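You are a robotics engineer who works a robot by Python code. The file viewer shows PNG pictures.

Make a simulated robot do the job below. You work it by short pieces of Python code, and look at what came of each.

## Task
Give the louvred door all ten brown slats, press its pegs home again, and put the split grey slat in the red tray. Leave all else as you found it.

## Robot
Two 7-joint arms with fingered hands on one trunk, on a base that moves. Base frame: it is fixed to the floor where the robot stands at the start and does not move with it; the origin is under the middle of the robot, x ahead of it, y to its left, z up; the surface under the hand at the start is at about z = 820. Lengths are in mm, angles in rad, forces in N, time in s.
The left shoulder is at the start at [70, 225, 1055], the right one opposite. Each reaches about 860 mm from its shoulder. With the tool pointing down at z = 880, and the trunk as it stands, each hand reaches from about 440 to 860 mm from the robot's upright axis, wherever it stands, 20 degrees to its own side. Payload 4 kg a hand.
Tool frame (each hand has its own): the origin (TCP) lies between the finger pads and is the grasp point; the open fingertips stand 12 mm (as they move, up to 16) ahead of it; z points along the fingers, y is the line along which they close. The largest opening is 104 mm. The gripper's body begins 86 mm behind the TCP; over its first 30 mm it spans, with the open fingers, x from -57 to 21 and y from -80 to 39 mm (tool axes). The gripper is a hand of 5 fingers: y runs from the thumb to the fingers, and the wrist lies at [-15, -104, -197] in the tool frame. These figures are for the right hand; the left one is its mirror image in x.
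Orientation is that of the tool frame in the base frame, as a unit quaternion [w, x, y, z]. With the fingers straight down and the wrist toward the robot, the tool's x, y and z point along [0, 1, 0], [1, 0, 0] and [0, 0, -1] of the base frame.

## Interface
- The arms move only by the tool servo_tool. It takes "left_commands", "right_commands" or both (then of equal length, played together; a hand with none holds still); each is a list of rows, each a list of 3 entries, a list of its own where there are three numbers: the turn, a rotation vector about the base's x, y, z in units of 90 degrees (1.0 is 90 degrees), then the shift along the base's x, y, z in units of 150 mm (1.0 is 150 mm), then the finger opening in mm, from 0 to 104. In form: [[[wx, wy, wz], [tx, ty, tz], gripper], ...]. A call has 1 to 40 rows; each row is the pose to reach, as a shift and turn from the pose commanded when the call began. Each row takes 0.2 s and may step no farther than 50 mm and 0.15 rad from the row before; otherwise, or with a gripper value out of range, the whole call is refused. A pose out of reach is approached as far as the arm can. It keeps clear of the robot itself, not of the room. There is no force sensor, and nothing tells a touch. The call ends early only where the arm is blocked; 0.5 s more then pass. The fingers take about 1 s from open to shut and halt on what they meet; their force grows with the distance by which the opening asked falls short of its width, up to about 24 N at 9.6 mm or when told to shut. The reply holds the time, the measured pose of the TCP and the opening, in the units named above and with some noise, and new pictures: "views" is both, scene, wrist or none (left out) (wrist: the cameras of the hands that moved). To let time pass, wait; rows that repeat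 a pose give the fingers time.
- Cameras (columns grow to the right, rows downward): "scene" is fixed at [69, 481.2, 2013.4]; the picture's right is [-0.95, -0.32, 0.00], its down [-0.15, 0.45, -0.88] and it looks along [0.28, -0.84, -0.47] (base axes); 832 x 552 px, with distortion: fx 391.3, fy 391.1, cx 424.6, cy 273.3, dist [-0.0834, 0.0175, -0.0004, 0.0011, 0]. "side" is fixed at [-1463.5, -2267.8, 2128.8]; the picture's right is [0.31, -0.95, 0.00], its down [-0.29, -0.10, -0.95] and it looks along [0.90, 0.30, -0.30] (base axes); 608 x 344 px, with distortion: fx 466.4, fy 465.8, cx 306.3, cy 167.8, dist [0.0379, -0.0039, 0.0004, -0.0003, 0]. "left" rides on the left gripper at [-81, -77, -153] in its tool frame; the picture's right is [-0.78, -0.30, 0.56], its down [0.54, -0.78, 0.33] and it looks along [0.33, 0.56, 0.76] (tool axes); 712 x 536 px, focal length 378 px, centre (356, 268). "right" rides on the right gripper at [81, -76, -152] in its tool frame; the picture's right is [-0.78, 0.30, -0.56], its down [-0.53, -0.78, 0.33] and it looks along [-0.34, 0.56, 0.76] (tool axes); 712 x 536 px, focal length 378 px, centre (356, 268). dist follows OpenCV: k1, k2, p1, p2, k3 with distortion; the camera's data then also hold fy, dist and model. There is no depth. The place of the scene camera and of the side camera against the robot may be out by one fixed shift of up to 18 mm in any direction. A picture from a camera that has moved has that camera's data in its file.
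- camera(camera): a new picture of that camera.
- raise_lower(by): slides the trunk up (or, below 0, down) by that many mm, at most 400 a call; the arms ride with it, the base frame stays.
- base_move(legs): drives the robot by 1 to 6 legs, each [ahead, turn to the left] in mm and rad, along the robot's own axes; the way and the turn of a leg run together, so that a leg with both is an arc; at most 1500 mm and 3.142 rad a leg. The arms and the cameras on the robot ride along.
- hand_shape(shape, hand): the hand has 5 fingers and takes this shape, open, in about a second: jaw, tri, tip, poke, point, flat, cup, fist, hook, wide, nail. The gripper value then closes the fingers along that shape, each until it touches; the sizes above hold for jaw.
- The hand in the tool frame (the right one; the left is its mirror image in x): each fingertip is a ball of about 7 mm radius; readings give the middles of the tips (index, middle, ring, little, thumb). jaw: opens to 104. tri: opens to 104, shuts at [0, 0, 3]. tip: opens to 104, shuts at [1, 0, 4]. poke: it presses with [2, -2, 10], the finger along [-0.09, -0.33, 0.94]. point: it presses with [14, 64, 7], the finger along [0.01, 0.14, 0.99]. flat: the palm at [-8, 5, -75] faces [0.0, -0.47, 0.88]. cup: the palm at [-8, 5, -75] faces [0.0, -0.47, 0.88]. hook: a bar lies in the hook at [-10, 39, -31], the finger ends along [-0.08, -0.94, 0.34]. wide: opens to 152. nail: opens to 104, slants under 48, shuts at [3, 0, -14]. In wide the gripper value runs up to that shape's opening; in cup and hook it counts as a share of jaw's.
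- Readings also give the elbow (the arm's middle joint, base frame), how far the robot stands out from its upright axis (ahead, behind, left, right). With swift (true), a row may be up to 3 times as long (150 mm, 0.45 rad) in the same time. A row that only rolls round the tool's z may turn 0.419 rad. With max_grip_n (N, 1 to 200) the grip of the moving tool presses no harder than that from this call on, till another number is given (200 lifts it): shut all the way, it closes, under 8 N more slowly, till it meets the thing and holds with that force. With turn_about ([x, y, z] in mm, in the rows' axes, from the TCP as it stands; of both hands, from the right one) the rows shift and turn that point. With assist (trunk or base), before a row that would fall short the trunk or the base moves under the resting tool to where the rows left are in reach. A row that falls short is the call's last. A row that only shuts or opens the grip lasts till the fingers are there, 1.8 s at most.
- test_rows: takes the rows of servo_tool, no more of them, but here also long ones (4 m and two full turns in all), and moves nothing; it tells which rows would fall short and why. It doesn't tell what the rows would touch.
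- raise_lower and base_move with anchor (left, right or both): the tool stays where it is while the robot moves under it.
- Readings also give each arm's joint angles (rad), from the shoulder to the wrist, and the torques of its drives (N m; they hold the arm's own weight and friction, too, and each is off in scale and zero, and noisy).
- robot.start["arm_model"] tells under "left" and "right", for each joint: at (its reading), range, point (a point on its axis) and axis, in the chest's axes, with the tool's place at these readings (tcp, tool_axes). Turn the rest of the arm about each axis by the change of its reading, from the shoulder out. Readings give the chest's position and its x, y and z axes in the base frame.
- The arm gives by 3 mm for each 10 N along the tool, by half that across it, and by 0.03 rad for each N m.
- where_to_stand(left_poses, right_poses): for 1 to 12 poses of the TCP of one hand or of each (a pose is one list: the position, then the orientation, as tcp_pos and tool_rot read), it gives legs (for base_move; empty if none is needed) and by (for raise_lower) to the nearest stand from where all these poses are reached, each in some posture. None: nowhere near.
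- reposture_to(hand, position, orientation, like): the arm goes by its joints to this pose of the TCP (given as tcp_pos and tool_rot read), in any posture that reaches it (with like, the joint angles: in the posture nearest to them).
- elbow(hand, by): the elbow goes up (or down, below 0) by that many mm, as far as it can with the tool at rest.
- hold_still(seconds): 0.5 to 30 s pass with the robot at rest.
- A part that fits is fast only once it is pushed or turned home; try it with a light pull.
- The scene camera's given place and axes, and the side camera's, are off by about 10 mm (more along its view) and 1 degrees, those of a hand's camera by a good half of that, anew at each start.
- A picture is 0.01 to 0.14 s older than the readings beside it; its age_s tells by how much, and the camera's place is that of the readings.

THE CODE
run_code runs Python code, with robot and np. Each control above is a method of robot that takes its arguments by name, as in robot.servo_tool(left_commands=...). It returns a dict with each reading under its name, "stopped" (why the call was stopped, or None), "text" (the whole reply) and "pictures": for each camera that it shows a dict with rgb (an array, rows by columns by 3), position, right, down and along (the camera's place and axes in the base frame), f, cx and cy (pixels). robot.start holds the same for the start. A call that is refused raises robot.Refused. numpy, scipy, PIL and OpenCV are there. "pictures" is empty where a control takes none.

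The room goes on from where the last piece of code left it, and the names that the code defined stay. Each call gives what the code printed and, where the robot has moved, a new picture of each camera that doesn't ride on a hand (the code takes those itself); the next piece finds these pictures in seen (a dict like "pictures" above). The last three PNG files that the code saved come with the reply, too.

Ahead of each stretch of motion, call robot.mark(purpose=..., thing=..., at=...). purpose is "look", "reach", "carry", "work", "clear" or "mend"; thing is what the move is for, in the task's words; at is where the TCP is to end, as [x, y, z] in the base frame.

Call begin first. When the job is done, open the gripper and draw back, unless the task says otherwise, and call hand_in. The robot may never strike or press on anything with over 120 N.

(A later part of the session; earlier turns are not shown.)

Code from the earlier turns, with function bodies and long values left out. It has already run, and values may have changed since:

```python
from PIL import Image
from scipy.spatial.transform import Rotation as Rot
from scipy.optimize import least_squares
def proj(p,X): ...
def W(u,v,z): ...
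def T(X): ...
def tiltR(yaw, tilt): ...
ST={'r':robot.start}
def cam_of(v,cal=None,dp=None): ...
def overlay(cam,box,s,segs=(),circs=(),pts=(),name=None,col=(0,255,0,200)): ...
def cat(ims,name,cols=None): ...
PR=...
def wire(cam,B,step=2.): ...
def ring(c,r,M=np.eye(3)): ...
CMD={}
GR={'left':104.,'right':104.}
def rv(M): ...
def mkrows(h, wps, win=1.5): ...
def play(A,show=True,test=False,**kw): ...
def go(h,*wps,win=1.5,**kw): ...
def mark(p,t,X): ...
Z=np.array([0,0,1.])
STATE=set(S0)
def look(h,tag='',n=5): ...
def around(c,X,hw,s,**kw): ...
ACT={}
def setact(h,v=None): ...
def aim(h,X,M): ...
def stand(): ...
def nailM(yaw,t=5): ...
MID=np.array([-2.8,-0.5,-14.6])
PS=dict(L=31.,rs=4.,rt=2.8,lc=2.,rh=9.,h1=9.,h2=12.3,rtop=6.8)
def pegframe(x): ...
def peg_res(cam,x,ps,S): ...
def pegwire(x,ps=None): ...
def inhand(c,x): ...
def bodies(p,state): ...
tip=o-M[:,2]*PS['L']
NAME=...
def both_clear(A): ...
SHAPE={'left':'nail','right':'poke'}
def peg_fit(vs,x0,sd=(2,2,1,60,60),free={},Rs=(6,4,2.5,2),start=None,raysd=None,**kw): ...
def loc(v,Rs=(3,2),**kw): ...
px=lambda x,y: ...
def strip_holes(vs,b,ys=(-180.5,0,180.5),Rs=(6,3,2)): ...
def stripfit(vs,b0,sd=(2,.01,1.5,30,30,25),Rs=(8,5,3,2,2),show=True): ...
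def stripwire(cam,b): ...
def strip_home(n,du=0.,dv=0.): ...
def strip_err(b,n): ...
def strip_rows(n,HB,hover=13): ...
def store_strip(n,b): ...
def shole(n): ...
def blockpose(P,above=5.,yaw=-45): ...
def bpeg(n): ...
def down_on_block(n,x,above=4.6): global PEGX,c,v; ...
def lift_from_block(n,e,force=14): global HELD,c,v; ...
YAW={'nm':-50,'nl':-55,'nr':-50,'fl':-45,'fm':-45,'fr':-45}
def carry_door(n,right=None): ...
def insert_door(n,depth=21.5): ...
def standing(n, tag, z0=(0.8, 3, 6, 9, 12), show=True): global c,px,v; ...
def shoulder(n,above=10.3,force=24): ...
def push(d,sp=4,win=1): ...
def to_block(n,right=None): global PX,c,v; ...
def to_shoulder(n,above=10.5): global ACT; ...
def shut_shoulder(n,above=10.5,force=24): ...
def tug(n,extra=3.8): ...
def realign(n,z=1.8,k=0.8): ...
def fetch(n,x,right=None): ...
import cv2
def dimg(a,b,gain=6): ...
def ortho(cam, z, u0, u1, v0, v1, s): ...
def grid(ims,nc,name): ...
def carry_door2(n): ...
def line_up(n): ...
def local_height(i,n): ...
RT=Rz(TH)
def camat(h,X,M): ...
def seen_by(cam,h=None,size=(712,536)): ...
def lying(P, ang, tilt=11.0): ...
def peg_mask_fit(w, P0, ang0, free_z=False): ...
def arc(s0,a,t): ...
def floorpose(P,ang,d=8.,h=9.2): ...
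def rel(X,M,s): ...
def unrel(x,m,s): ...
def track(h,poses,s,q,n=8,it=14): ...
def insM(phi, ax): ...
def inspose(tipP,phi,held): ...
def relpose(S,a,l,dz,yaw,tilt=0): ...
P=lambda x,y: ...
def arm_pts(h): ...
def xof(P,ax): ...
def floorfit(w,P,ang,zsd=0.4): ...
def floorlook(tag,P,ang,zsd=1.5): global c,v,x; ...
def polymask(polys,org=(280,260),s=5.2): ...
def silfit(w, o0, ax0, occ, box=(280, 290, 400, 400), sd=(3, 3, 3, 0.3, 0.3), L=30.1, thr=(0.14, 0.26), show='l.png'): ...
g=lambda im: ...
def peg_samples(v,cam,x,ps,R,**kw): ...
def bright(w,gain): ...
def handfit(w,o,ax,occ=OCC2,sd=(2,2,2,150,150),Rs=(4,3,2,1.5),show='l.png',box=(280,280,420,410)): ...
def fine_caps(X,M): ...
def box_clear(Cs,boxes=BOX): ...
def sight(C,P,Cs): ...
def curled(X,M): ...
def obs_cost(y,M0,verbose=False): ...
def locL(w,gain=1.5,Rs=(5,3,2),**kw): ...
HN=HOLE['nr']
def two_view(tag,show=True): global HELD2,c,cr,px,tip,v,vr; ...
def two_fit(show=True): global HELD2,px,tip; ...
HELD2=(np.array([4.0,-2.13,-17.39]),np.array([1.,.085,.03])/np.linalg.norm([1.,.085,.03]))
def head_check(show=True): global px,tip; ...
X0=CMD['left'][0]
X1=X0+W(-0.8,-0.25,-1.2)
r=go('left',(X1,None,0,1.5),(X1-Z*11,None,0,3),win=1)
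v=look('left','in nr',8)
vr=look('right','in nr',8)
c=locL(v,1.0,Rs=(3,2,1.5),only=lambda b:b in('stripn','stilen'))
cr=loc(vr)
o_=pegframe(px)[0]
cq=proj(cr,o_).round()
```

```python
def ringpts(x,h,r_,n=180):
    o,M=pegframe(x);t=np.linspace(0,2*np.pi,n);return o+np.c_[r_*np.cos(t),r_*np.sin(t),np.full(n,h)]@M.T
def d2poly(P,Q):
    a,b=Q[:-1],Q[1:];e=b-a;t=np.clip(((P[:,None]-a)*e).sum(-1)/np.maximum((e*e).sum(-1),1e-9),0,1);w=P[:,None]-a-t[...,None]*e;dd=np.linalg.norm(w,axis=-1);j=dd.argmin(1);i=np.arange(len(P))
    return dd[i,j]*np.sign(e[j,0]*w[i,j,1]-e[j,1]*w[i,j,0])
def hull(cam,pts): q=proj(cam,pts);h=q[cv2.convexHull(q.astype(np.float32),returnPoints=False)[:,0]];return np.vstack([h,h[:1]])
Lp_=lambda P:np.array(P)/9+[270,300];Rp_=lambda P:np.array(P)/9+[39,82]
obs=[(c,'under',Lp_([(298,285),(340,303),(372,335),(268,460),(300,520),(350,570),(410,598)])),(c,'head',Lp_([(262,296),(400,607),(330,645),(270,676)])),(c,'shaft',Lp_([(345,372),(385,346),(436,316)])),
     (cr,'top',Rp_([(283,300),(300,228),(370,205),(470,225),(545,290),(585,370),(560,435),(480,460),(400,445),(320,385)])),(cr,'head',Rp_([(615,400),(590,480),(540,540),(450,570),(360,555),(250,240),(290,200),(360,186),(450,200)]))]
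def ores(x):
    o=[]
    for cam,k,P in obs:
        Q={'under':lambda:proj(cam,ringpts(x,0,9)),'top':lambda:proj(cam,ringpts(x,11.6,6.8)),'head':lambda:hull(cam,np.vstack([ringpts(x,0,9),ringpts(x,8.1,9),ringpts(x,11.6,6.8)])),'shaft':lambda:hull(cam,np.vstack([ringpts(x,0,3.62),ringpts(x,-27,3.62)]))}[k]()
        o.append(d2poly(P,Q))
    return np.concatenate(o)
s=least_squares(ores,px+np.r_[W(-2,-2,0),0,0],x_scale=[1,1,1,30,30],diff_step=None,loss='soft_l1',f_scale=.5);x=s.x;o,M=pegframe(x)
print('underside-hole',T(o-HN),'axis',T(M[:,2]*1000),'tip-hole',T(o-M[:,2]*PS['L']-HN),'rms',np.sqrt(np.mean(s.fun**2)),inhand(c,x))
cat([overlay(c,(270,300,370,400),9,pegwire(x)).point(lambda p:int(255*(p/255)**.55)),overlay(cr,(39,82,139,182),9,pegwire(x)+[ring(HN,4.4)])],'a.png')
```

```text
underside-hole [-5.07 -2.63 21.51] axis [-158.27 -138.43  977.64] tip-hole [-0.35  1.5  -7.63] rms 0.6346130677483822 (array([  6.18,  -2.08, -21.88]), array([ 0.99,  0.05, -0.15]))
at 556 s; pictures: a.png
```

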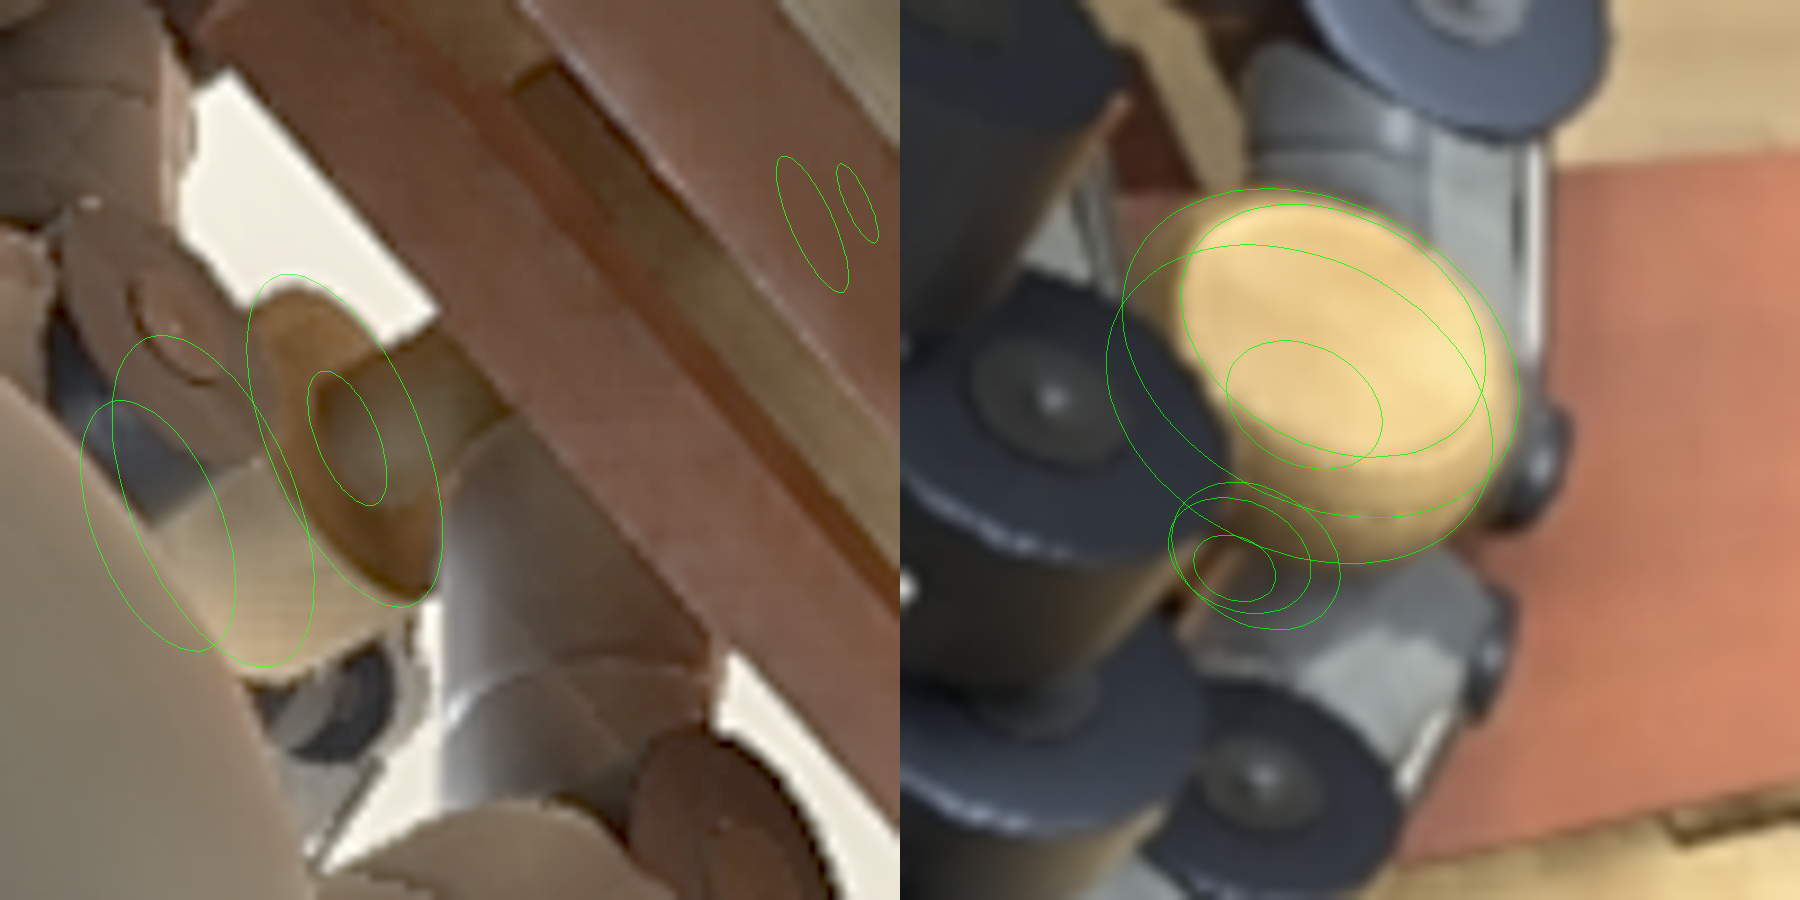

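```python
r=play({'left':np.array([np.r_[0,0,0,W(.6,0,0),6],np.r_[0,0,0,W(.6,0,0),11]])});print(r['left_fingertips'])
def both_pic(tag):
    global v,vr,c,cr
    v=look('left',tag,6);vr=look('right',tag,6);c=cam_of(v);cr=loc(vr,verbose=False)
    cat([overlay(c,(270,280,400,400),7).point(lambda p:int(255*(p/255)**.55)),overlay(cr,(30,75,150,195),7,[ring(HN,4.4)]+[ring(HN+Z*(h+11.6),6.8) for h in(12.5,)])],'a.png')
both_pic('eased nr')
```

```text
t 557.7 left n=2 at [ 484.68 -166.57  883.2 ] err [-1.89  0.84 -0.81] rot [ 2.09  2.95 -1.99] gap 11.1 q [ 0.26  0.16 -1.32  1.81 -1.39 -1.7  -0.12]
[[-3.1, 12.6, -12.6], [7.7, -3.5, -48.4], [25.0, -7.2, -57.9], [37.1, -6.9, -63.9], [-1.6, -12.1, -15.7]]
at 558 s; pictures: scene, side, a.png
```

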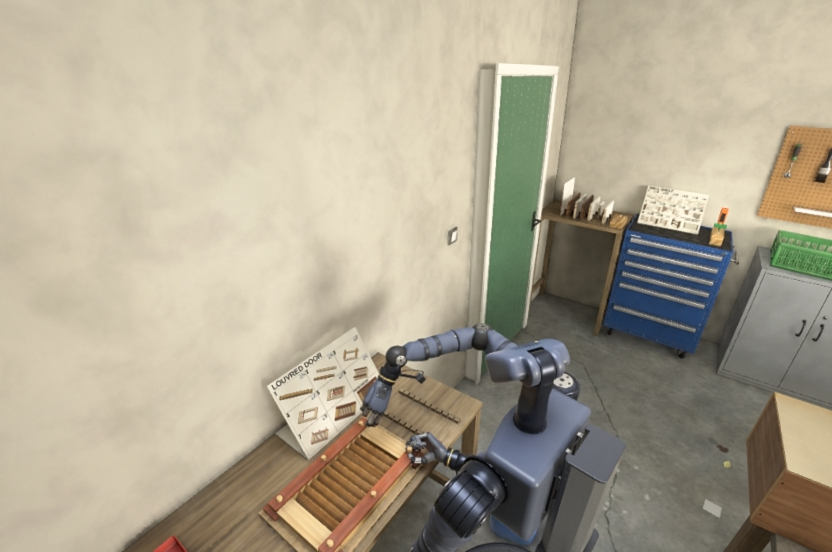

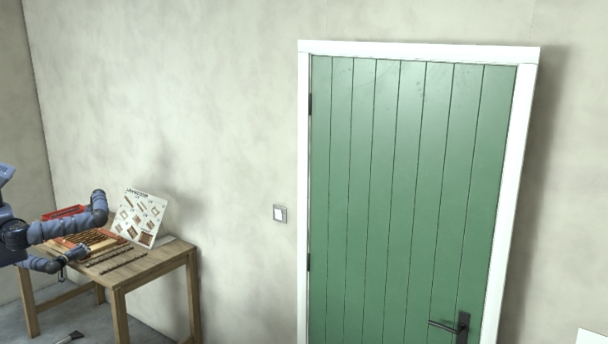

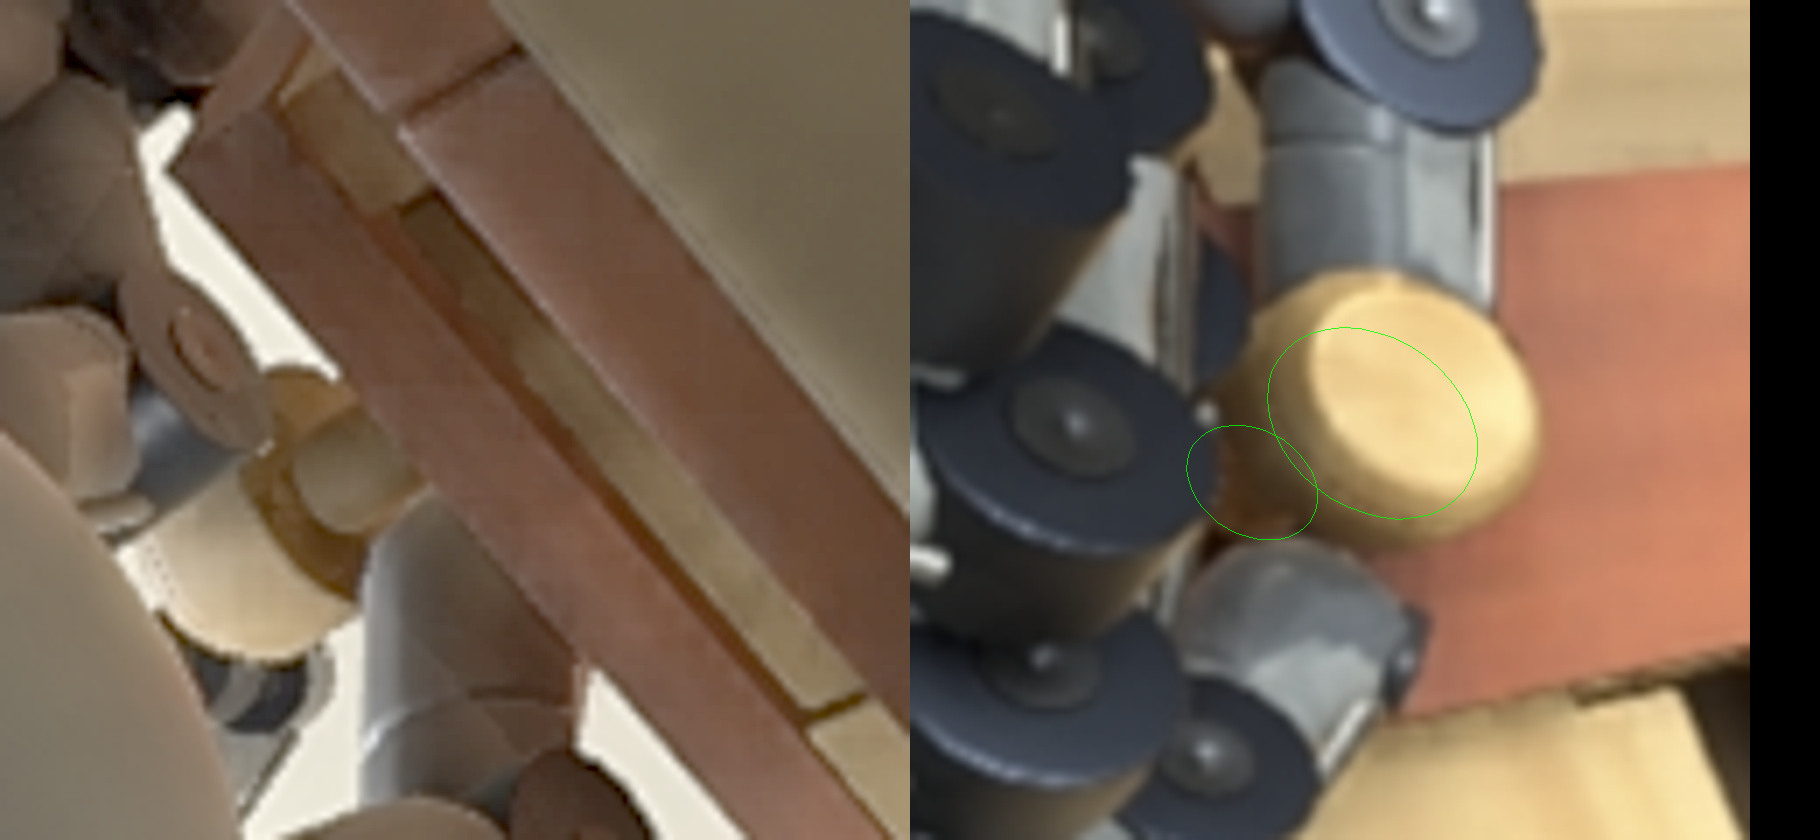

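```python
mark('clear',NAME['nr'],CMD['left'][0]+Z*50)
bk=-CMD['left'][1][:,2].copy();bk[2]=0
r=play({'left':np.array([np.r_[0,0,0,bk*1.5,16],np.r_[0,0,0,bk*2.5,22],np.r_[0,0,0,bk*3,27]])});print(r['left_fingertips'])
both_pic('released nr')
vr.pop('occ',None);o=[]
for d0 in(10,12.5,15,18):
    x,ps,sdv,med,SS=peg_fit([vr],np.r_[HN+Z*d0,0,0],sd=(.5,.5,2,25,25),Rs=(4,3,2),shaft=False);S=SS[0];e=np.abs(peg_res(cr,x,PS,S)/S[5]);print(round(((e<0.6)*S[5]).sum()),T(x[:3]-HN),x[3:],round(med,2))
```

```text
t 558.8 left n=3 at [ 484.09 -169.78  885.3 ] err [-0.55 -0.07  1.29] rot [ 2.09  2.95 -1.99] gap 26.0 q [ 0.26  0.15 -1.32  1.8  -1.4  -1.7  -0.12]
[[-3.4, 19.5, -14.4], [9.6, -3.4, -47.4], [25.5, -7.3, -55.0], [37.3, -8.0, -62.0], [-1.7, -21.1, -14.5]]
24 [-0.04 -0.05 11.09] [ 3.9  14.48] 0.34
22 [ 0.04 -0.4  12.54] [13.98 18.36] 0.36
83 [ 0.1   0.07 21.33] [13.56  7.66] 0.2
90 [ 0.13 -0.1  21.82] [20.97  7.95] 0.2
at 559 s; pictures: scene, side, a.png
```

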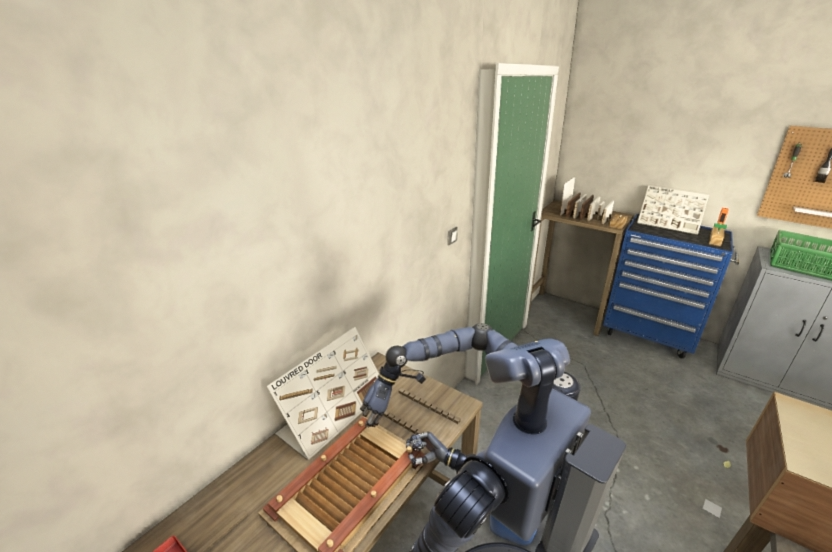

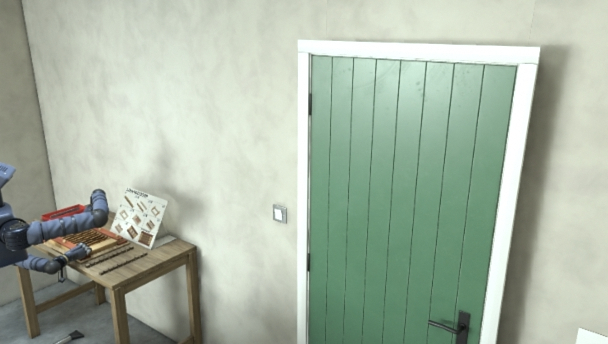

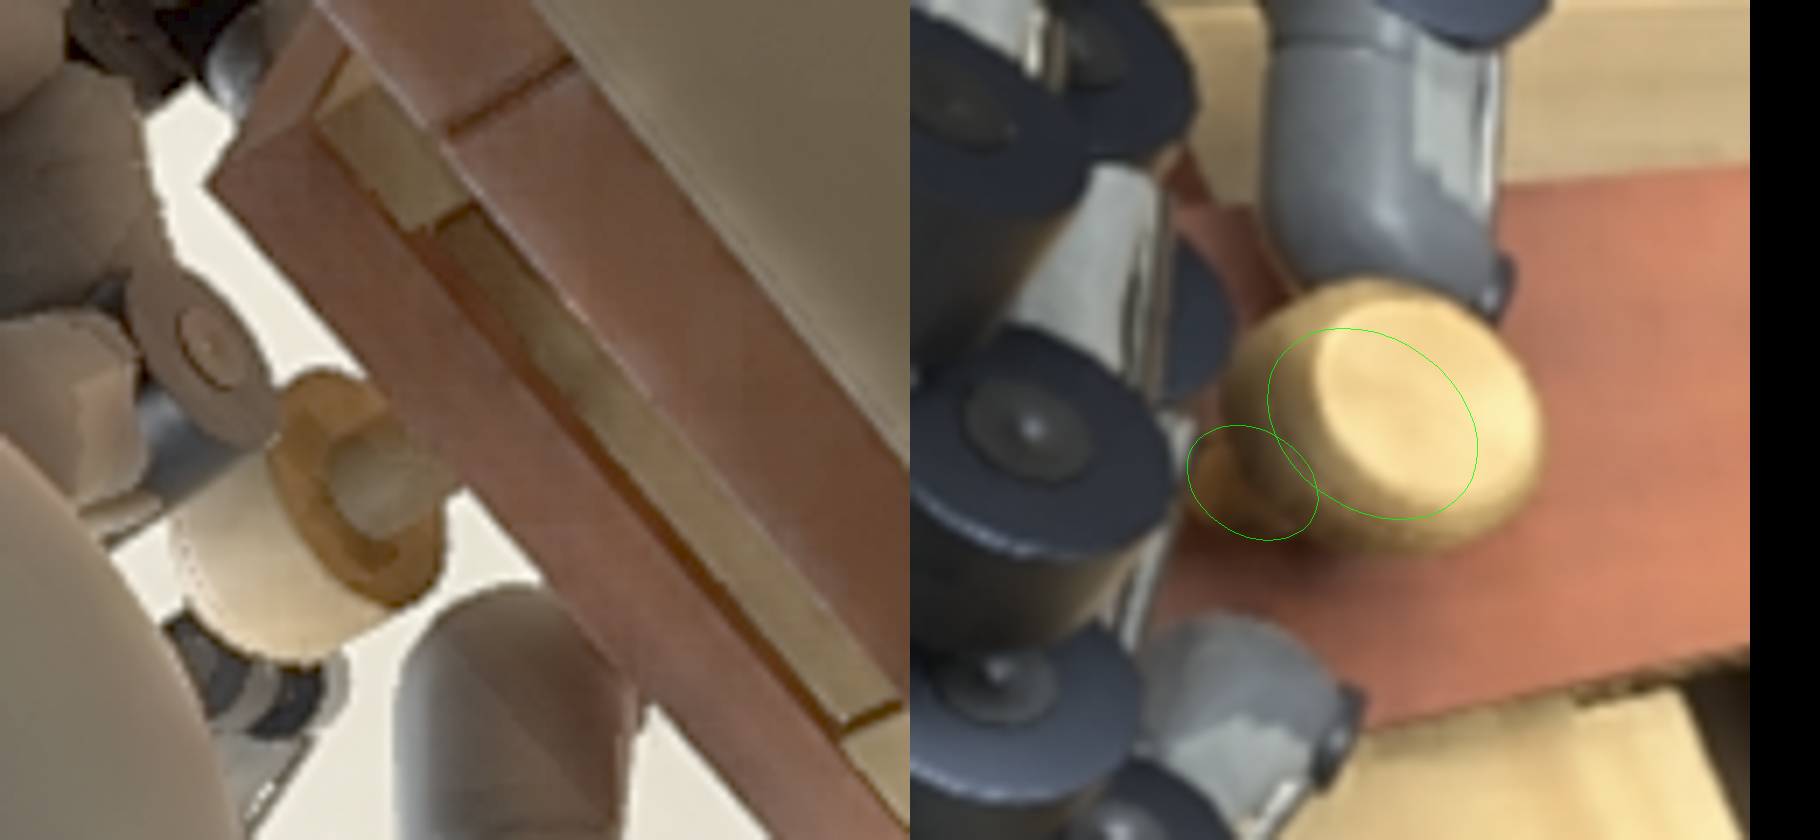

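```python
n='nr';YAW[n]=-40;px=np.r_[HN+Z*21.5,0,0]
X0,M0=CMD['left'];Mv=nailM(-40,4.5);P0=X0+M0@MID;Pe=HN+Z*(21.5+10.5+16)
Rrel=rv(Mv@M0.T);wps=[(X0+bk*22+Z*3,None,27,10)]
for t,P in[(0.15,P0+bk*26+Z*26),(0.55,HN+bk*18+Z*62),(1.,HN+Z*62)]:
    M=Rot.from_rotvec(t*Rrel).as_matrix()@M0;wps.append((P-M@MID,M,24,18))
wps.append((Pe-Mv@MID,Mv,23,8))
XR0,MR0=CMD['right']
A={'left':mkrows('left',wps,win=1.5),'right':mkrows('right',[(XR0+W(0,-60,5),None,50,30),(W(560,-440,1000),tiltR(84,22),80,40)],win=2)}
pegbox={'peg':(HN+Z*17,RT,np.array([7.5,7.5,16.5]))};o=[]
for a in A['left']:
    X=X0+a[3:6];M=Rot.from_rotvec(a[:3]).as_matrix()@M0;Cs=fine_caps(X,M)[4:]+curled(X,M);o.append((box_clear(Cs,pegbox)[0][0],box_clear(fine_caps(X,M))[0][0]))
print(np.array(o).T);print(both_clear(A));r=play(A,test=True)
print(track('left',[CMD['left']]+[(w[0],w[1] if w[1] is not None else M0) for w in wps],stand(),np.array(ST['r']['left_joint angles']),n=3))
```

```text
[[ 5.  13.4 21.3 25.3 30.1 32.2 33.  34.1 35.6 36.6 36.1 35.2 34.3 33.5 32.6 29.3 24.9 23.4]
 [ 2.8  4.6  8.5 18.6 29.1 35.  39.6 44.2 48.7 52.  53.1 53.4 53.6 53.5 52.8 48.4 41.6 39. ]]
102.8
18 rows: every row is in reach
left fingertips at the last pose, as now bent (base frame): [[412.0, -327.0, 915.0], [409.0, -299.0, 946.0], [419.0, -286.0, 954.0], [429.0, -278.0, 961.0], [391.0, -292.0, 913.0]]
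right fingertips at the last pose, as now bent (base frame): [[407.0, -561.0, 1004.0], [424.0, -568.0, 1004.0], [422.0, -620.0, 1047.0], [432.0, -628.0, 1053.0], [399.0, -603.0, 988.0]]
(array([ 0.36,  0.34, -0.6 ,  2.35,  0.39, -1.67,  0.33]), np.float64(0.13175888611330278), np.float64(0.02868733367096135), np.float64(0.16642464063993634), array([314.31,  28.21, 882.36]))
at 559 s; pictures: scene, side
```

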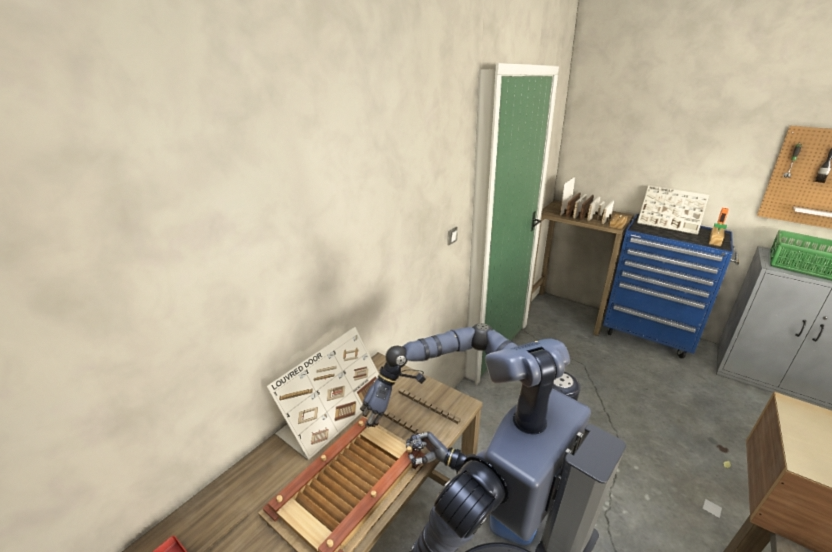

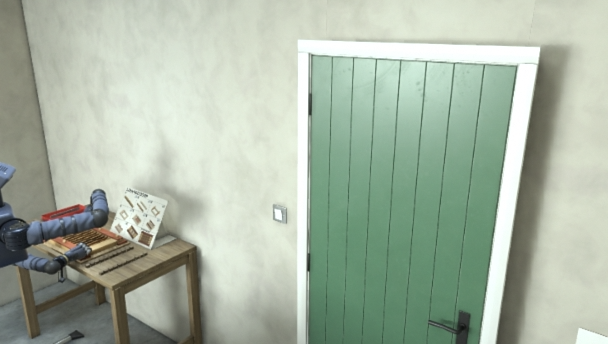

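```python
mark('reach',NAME[n],Pe-Z*16-Mv@MID)
r=play(A);print(T(r['left_elbow']))
h0=standing(n,'over standing nr',z0=(12,16,19,21.5))
```

```text
t 562.8 left n=18 at [ 476.52 -176.49  899.6 ] err [-1.02  1.03 -0.64] rot [ 4.91 -1.35 -3.79] gap 24.0 q [ 0.24  0.13 -0.44  2.35  0.27 -1.76  0.08]
t 562.8 right n=18 at [ 560.74 -439.98  999.1 ] err [ 0.74  0.02 -0.9 ] rot [ 2.44 -3.41  0.78] gap 78.1 q [ 1.38  0.94 -1.35  1.4   2.43 -1.26 -1.28]
[252.87  58.07 853.9 ]
underside-hole [ 0.05  0.07 21.57] lean [-7.75  1.5 ] fit 0.26 [(22, np.float64(11.7)), (14, np.float64(18.7)), (71, np.float64(21.4)), (72, np.float64(21.6))] | underside-pinch (tool) [-0.47 -1.69 26.09] | hand err [ 0.08  0.62 -0.29]
at 563 s; pictures: scene, side, l.png
```

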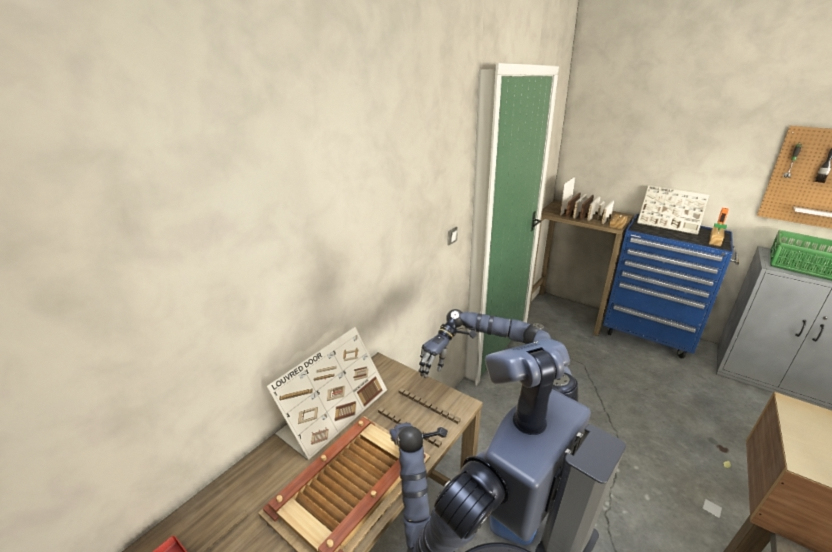

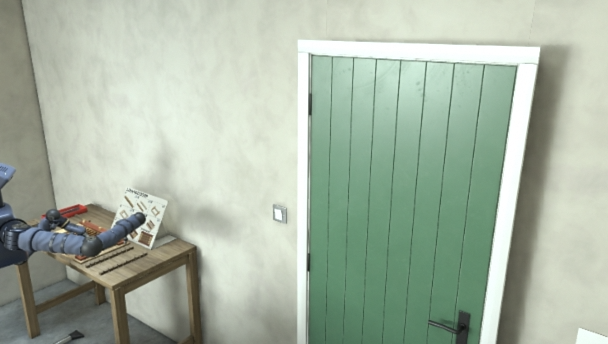

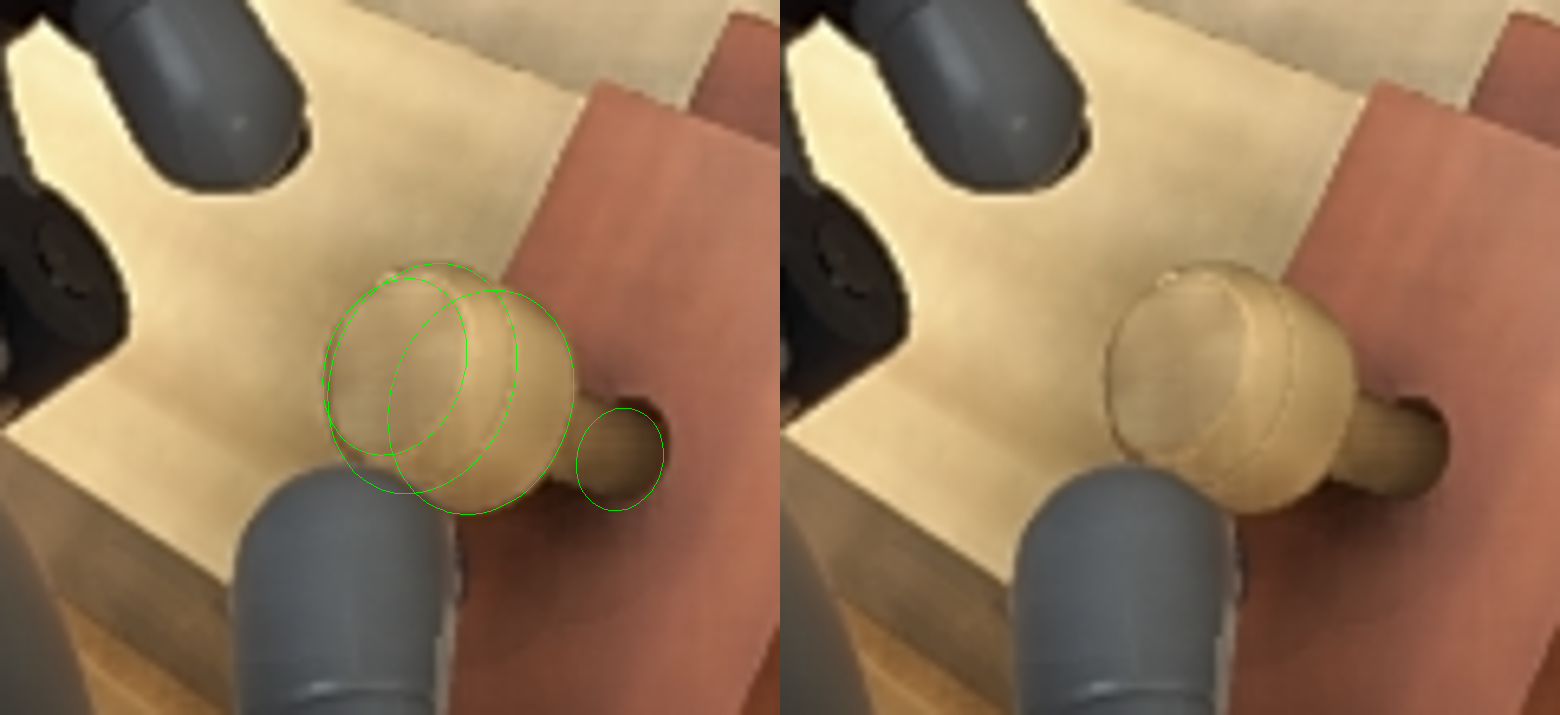

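```python
mark('work',NAME[n],shole(n))
setact('left',v);M=nailM(YAW[n],4.5);ACT['left']=(ACT['left'][0]*.5+W(-.3,-.2,-.3),Rot.from_rotvec(.5*rv(ACT['left'][1])).as_matrix())
X,Mc=aim('left',np.r_[HN[:2],px[2]+10.3]-M@MID,M)
go('left',(X+Z*6,Mc,22,7),(X,Mc,21,4),win=1)
h0=standing(n,'shoulder nr',z0=(19,21.5),show=False)
shut_shoulder(n,above=10.3)
h0=standing(n,'shut nr',z0=(14,17,19,21.5),show=False)
if abs(px[3])<60 and abs(px[4])<60:
    push(max(h0-8,3),sp=4);h1=standing(n,'half nr',z0=(7,10,13,16,19))
```

```text
t 564.1 left n=4 at [ 477.55 -176.07  885.1 ] err [-0.25  1.56  0.55] rot [ 4.76 -2.42 -5.23] gap 22.6 q [ 0.26  0.25 -0.52  2.33  0.32 -1.67  0.19]
underside-hole [ 0.1   0.3  21.57] lean [-11.4  -3.6] fit 0.21 [(90, np.float64(21.6)), (90, np.float64(21.6))] | underside-pinch (tool) [-0.12 -0.4  10.76] | hand err [-0.42  0.78  0.02]
off [ 0.38 -0.45 -0.45]
t 565.4 left n=1 at [ 477.48 -176.2   885.  ] err [-0.32  1.44  0.45] rot [ 3.66 -0.76 -5.31] gap 11.6 q [ 0.26  0.25 -0.52  2.33  0.32 -1.67  0.19]
[-4.2, 12.7, -13.6] [-2.9, -15.5, -15.1]
underside-hole [-0.11 -0.29 20.78] lean [-29.51 -12.01] fit 0.21 [(17, np.float64(15.7)), (82, np.float64(20.8)), (82, np.float64(20.8)), (82, np.float64(20.9))] | underside-pinch (tool) [-0.48 -0.35 11.43] | hand err [-0.47  0.53 -0.1 ]
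t 566.6 left n=5 at [ 477.85 -177.76  876.2 ] err [ 0.05 -0.12  4.43] rot [ 1.43 -4.63 -5.28] gap 11.0 q [ 0.24  0.26 -0.53  2.32  0.31 -1.63  0.19]
[-4.2, 12.7, -13.6] [-2.9, -15.5, -15.1] tq [5.26, -0.51, 1.49, 1.53, 0.02, 0.16, -0.02]
underside-hole [-0.17 -0.8  12.41] lean [ 19.74 -31.39] fit 0.22 [(9, np.float64(7.1)), (74, np.float64(12.3)), (75, np.float64(12.4)), (73, np.float64(12.5)), (18, np.float64(18.2))] | underside-pinch (tool) [-0.39 -0.54 11.04] | hand err [-0.41 -0.19  3.93]
at 567 s; pictures: scene, side, l.png
```

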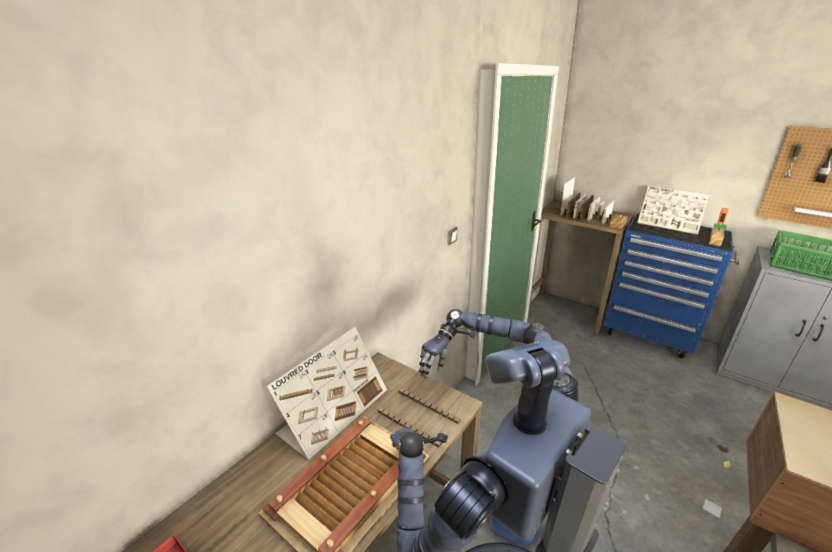

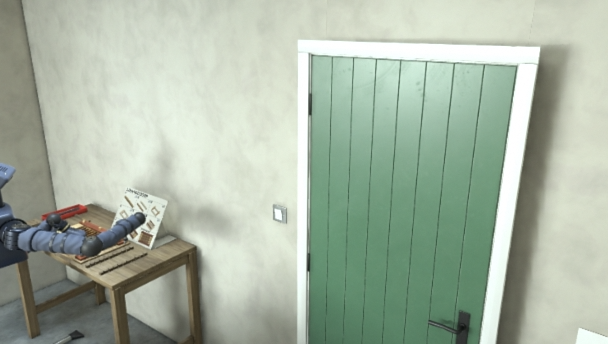

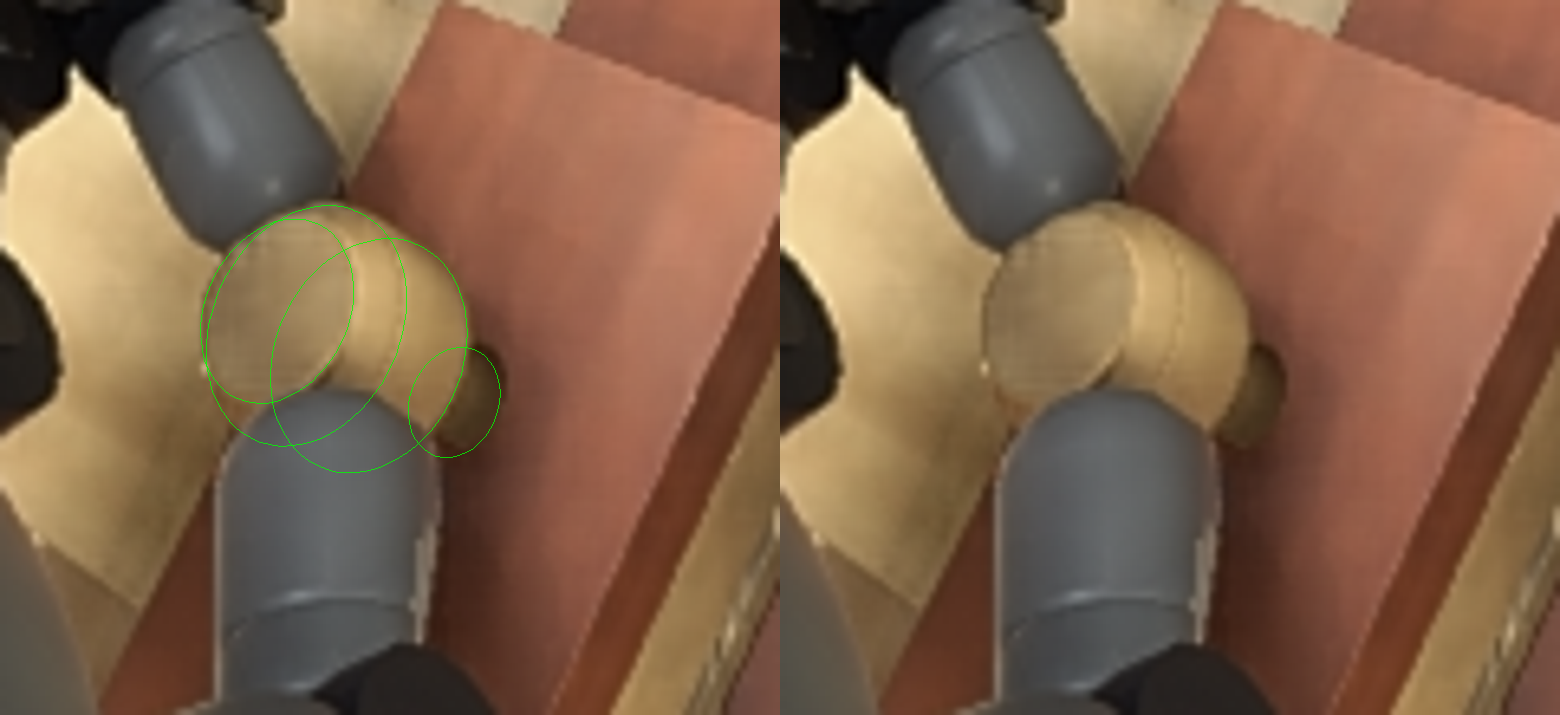

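```python
r=go('left',(CMD['left'][0]+W(.2,.5,-22.4),None,0,4),win=1);print(r['left_joint torques'])
h1=standing(n,'pressed '+n,z0=(0.5,2,4,7,10));print(local_height(v['id'],n))
if h1<1.5:
    Image.open('l.png').save('in.png');h=tug(n,3.8);print(local_height(v['id'],n))
```

```text
t 568.1 left n=7 at [ 477.71 -176.96  861.7 ] err [-0.28  0.17 12.33] rot [ -9.19 -14.07  -4.79] gap 13.8 q [ 0.2   0.28 -0.53  2.3   0.29 -1.56  0.18]
[0.84, 3.58, -0.18, -5.56, 0.11, -1.01, -0.15]
underside-hole [ 0.02 -0.3   1.15] lean [3.84 4.64] fit 0.24 [(71, np.float64(1.1)), (72, np.float64(1.2)), (70, np.float64(1.2)), (13, np.float64(7.4)), (13, np.float64(9.1))] | underside-pinch (tool) [-0.92  0.03  8.33] | hand err [-0.29  0.4  12.34]
[array([ 0.05, -0.3 ,  1.15]), array([0.1 , 0.4 , 1.04])]
t 569.4 left n=5 at [ 476.93 -175.42  864.  ] err [-1.07  1.71 -1.81] rot [ 5.32  0.35 -5.29] gap 10.9 q [ 0.21  0.28 -0.53  2.31  0.3  -1.6   0.18]
[-4.0, 13.1, -13.5] [-3.3, -14.4, -15.3] [7.45, -0.84, 3.04, 6.62, -0.17, 0.46, 0.0]
underside-hole [0.1  0.68 0.97] lean [ 10.52 -10.96] fit 0.16 [(69, np.float64(0.9)), (69, np.float64(1.0)), (70, np.float64(1.0))] | underside-pinch (tool) [-0.7  -0.51 10.19] | hand err [-0.14  1.01 -2.41]
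[array([0.08, 0.53, 0.93]), array([0.04, 1.01, 1.14])]
at 569 s; pictures: scene, side, in.png, l.png
```

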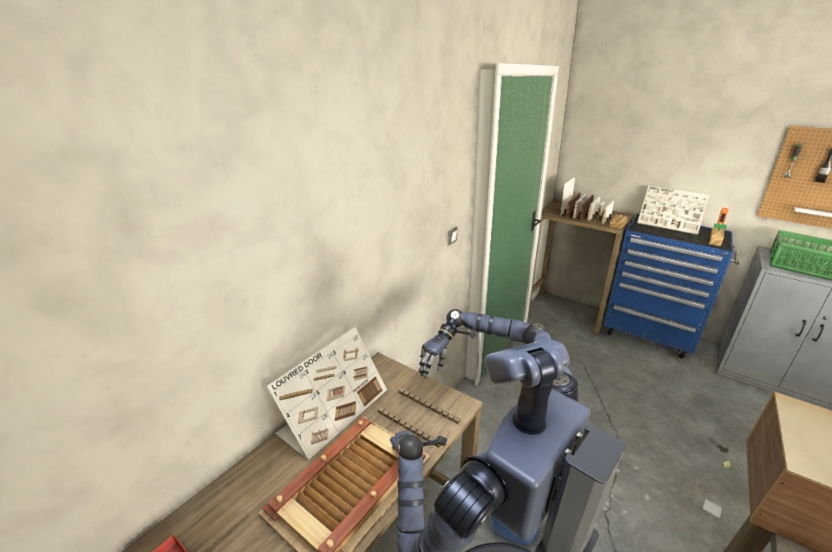

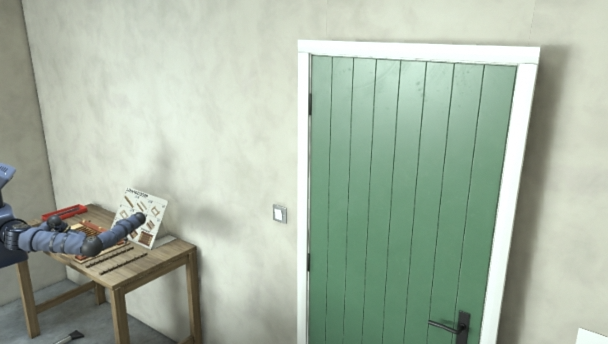

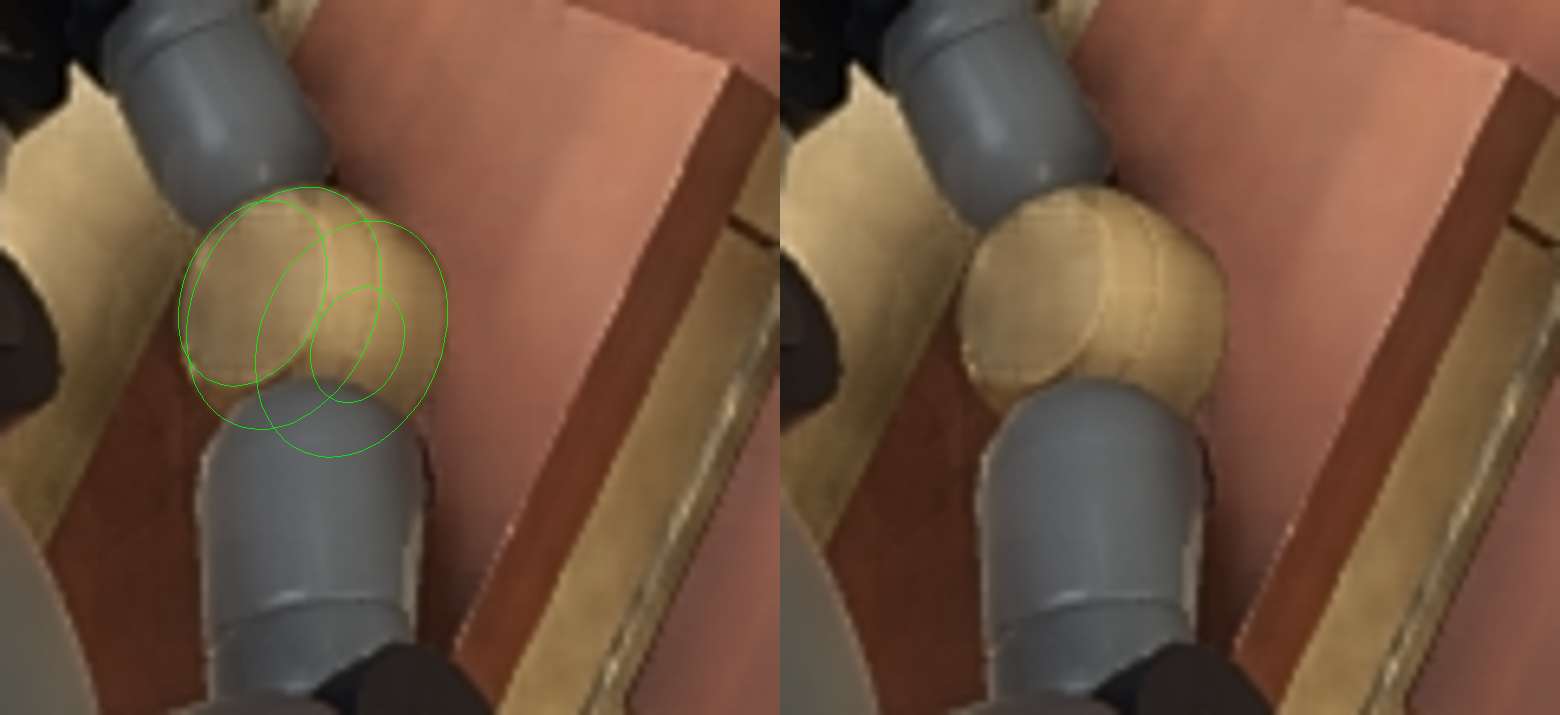

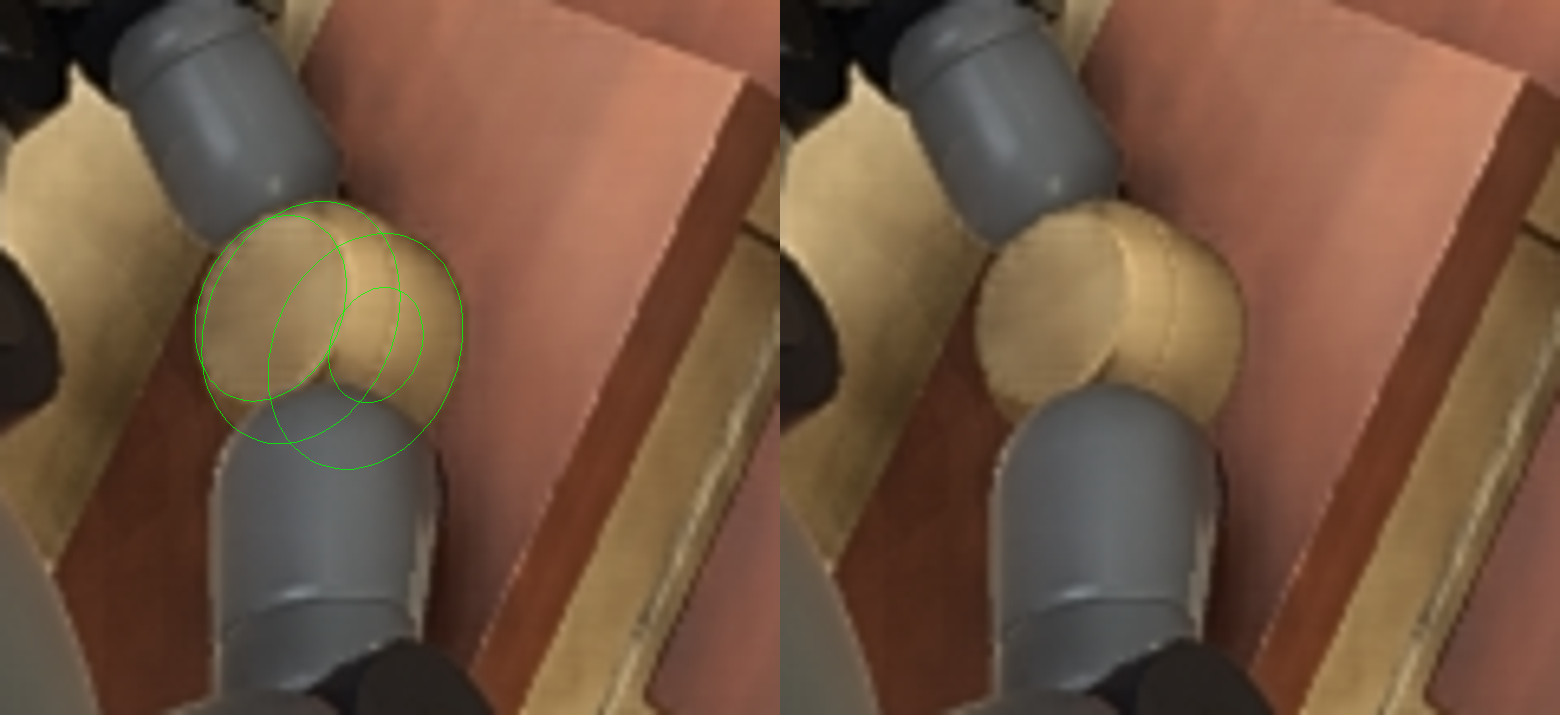

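```python
print(CMD['left'][0], T(CMD['left'][0]))
print(CMD['right'][0], T(CMD['right'][0]))
```

```text
[ 405.32 -309.15  865.81] [ 478.   -177.14  865.81]
[ 406.89 -584.5  1000.  ] [ 560. -440. 1000.]
at 569 s; pictures: none, as the robot has not moved
```

```python
X0,M0=CMD['left']
print(GR, SHAPE)
print('tool axes', M0)
r=ST['r']
print({k:v for k,v in r.items() if 'left' in k or 'chest' in k})
sv=(CMD['left'],GR['left'])
# simulate the sequence: open first, then rise
CMD['left']=(X0,M0)
for tgt in [W(478,-177,990),W(490,-150,995),W(500,-120,1000)]:
    A={'left':mkrows('left',[(X0-Z*1.5,None,22,3),(X0+Z*14,None,26,10),(X0+Z*36,None,40,22),(tgt,None,80,36)],win=0.8)}
    print(T(tgt),both_clear(A));play(A,test=True)
```

```text
{'left': 0.0, 'right': 80.0} {'left': 'nail', 'right': 'tri'}
tool axes [[ 0.84  0.54  0.04]
 [ 0.55 -0.84 -0.07]
 [-0.    0.08 -1.  ]]
{'left_tcp_pos': [404.8, -307.2, 864.0], 'left_tool_rot': [0.036, 0.959, 0.282, 0.012], 'left_finger_gap': 10.9, 'left_shape': 'nail', 'left_fingertips': [[-4.0, 13.1, -13.5], [8.9, -1.7, -57.5], [24.7, -5.2, -64.8], [37.3, -6.5, -70.7], [-3.3, -14.4, -15.3]], 'left_joint angles': [0.211, 0.276, -0.527, 2.309, 0.304, -1.597, 0.182], 'left_joint torques': [7.45, -0.84, 3.04, 6.62, -0.17, 0.46, 0.0], 'left_elbow': [265.1, 29.6, 859.0], "left joints allow a turn about the tool's z of": [4.014, -1.047], 'trunk travel left (down, up)': [-664.0, 276.0], 'chest position': [-0.8, -184.8, 1168.5], 'chest axes': [[0.9088, -0.4171, -0.0006], [0.4171, 0.9088, 0.0002], [0.0005, -0.0004, 1.0]]}
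[ 478. -177.  990.] 190.6
7 rows: every row is in reach
left fingertips at the last pose, as now bent (base frame): [[408.0, -321.0, 1003.0], [409.0, -298.0, 1047.0], [421.0, -287.0, 1054.0], [430.0, -279.0, 1059.0], [394.0, -298.0, 1003.0]]
[ 490. -150.  995.] 203.2
8 rows: every row is in reach
left fingertips at the last pose, as now bent (base frame): [[428.0, -299.0, 1008.0], [429.0, -276.0, 1052.0], [440.0, -264.0, 1059.0], [449.0, -257.0, 1064.0], [414.0, -276.0, 1008.0]]
[ 500. -120. 1000.] 205.0
8 rows: every row is in reach
left fingertips at the last pose, as now bent (base frame): [[446.0, -273.0, 1013.0], [447.0, -250.0, 1057.0], [458.0, -239.0, 1064.0], [468.0, -231.0, 1069.0], [432.0, -250.0, 1013.0]]
at 569 s; pictures: scene, side
```

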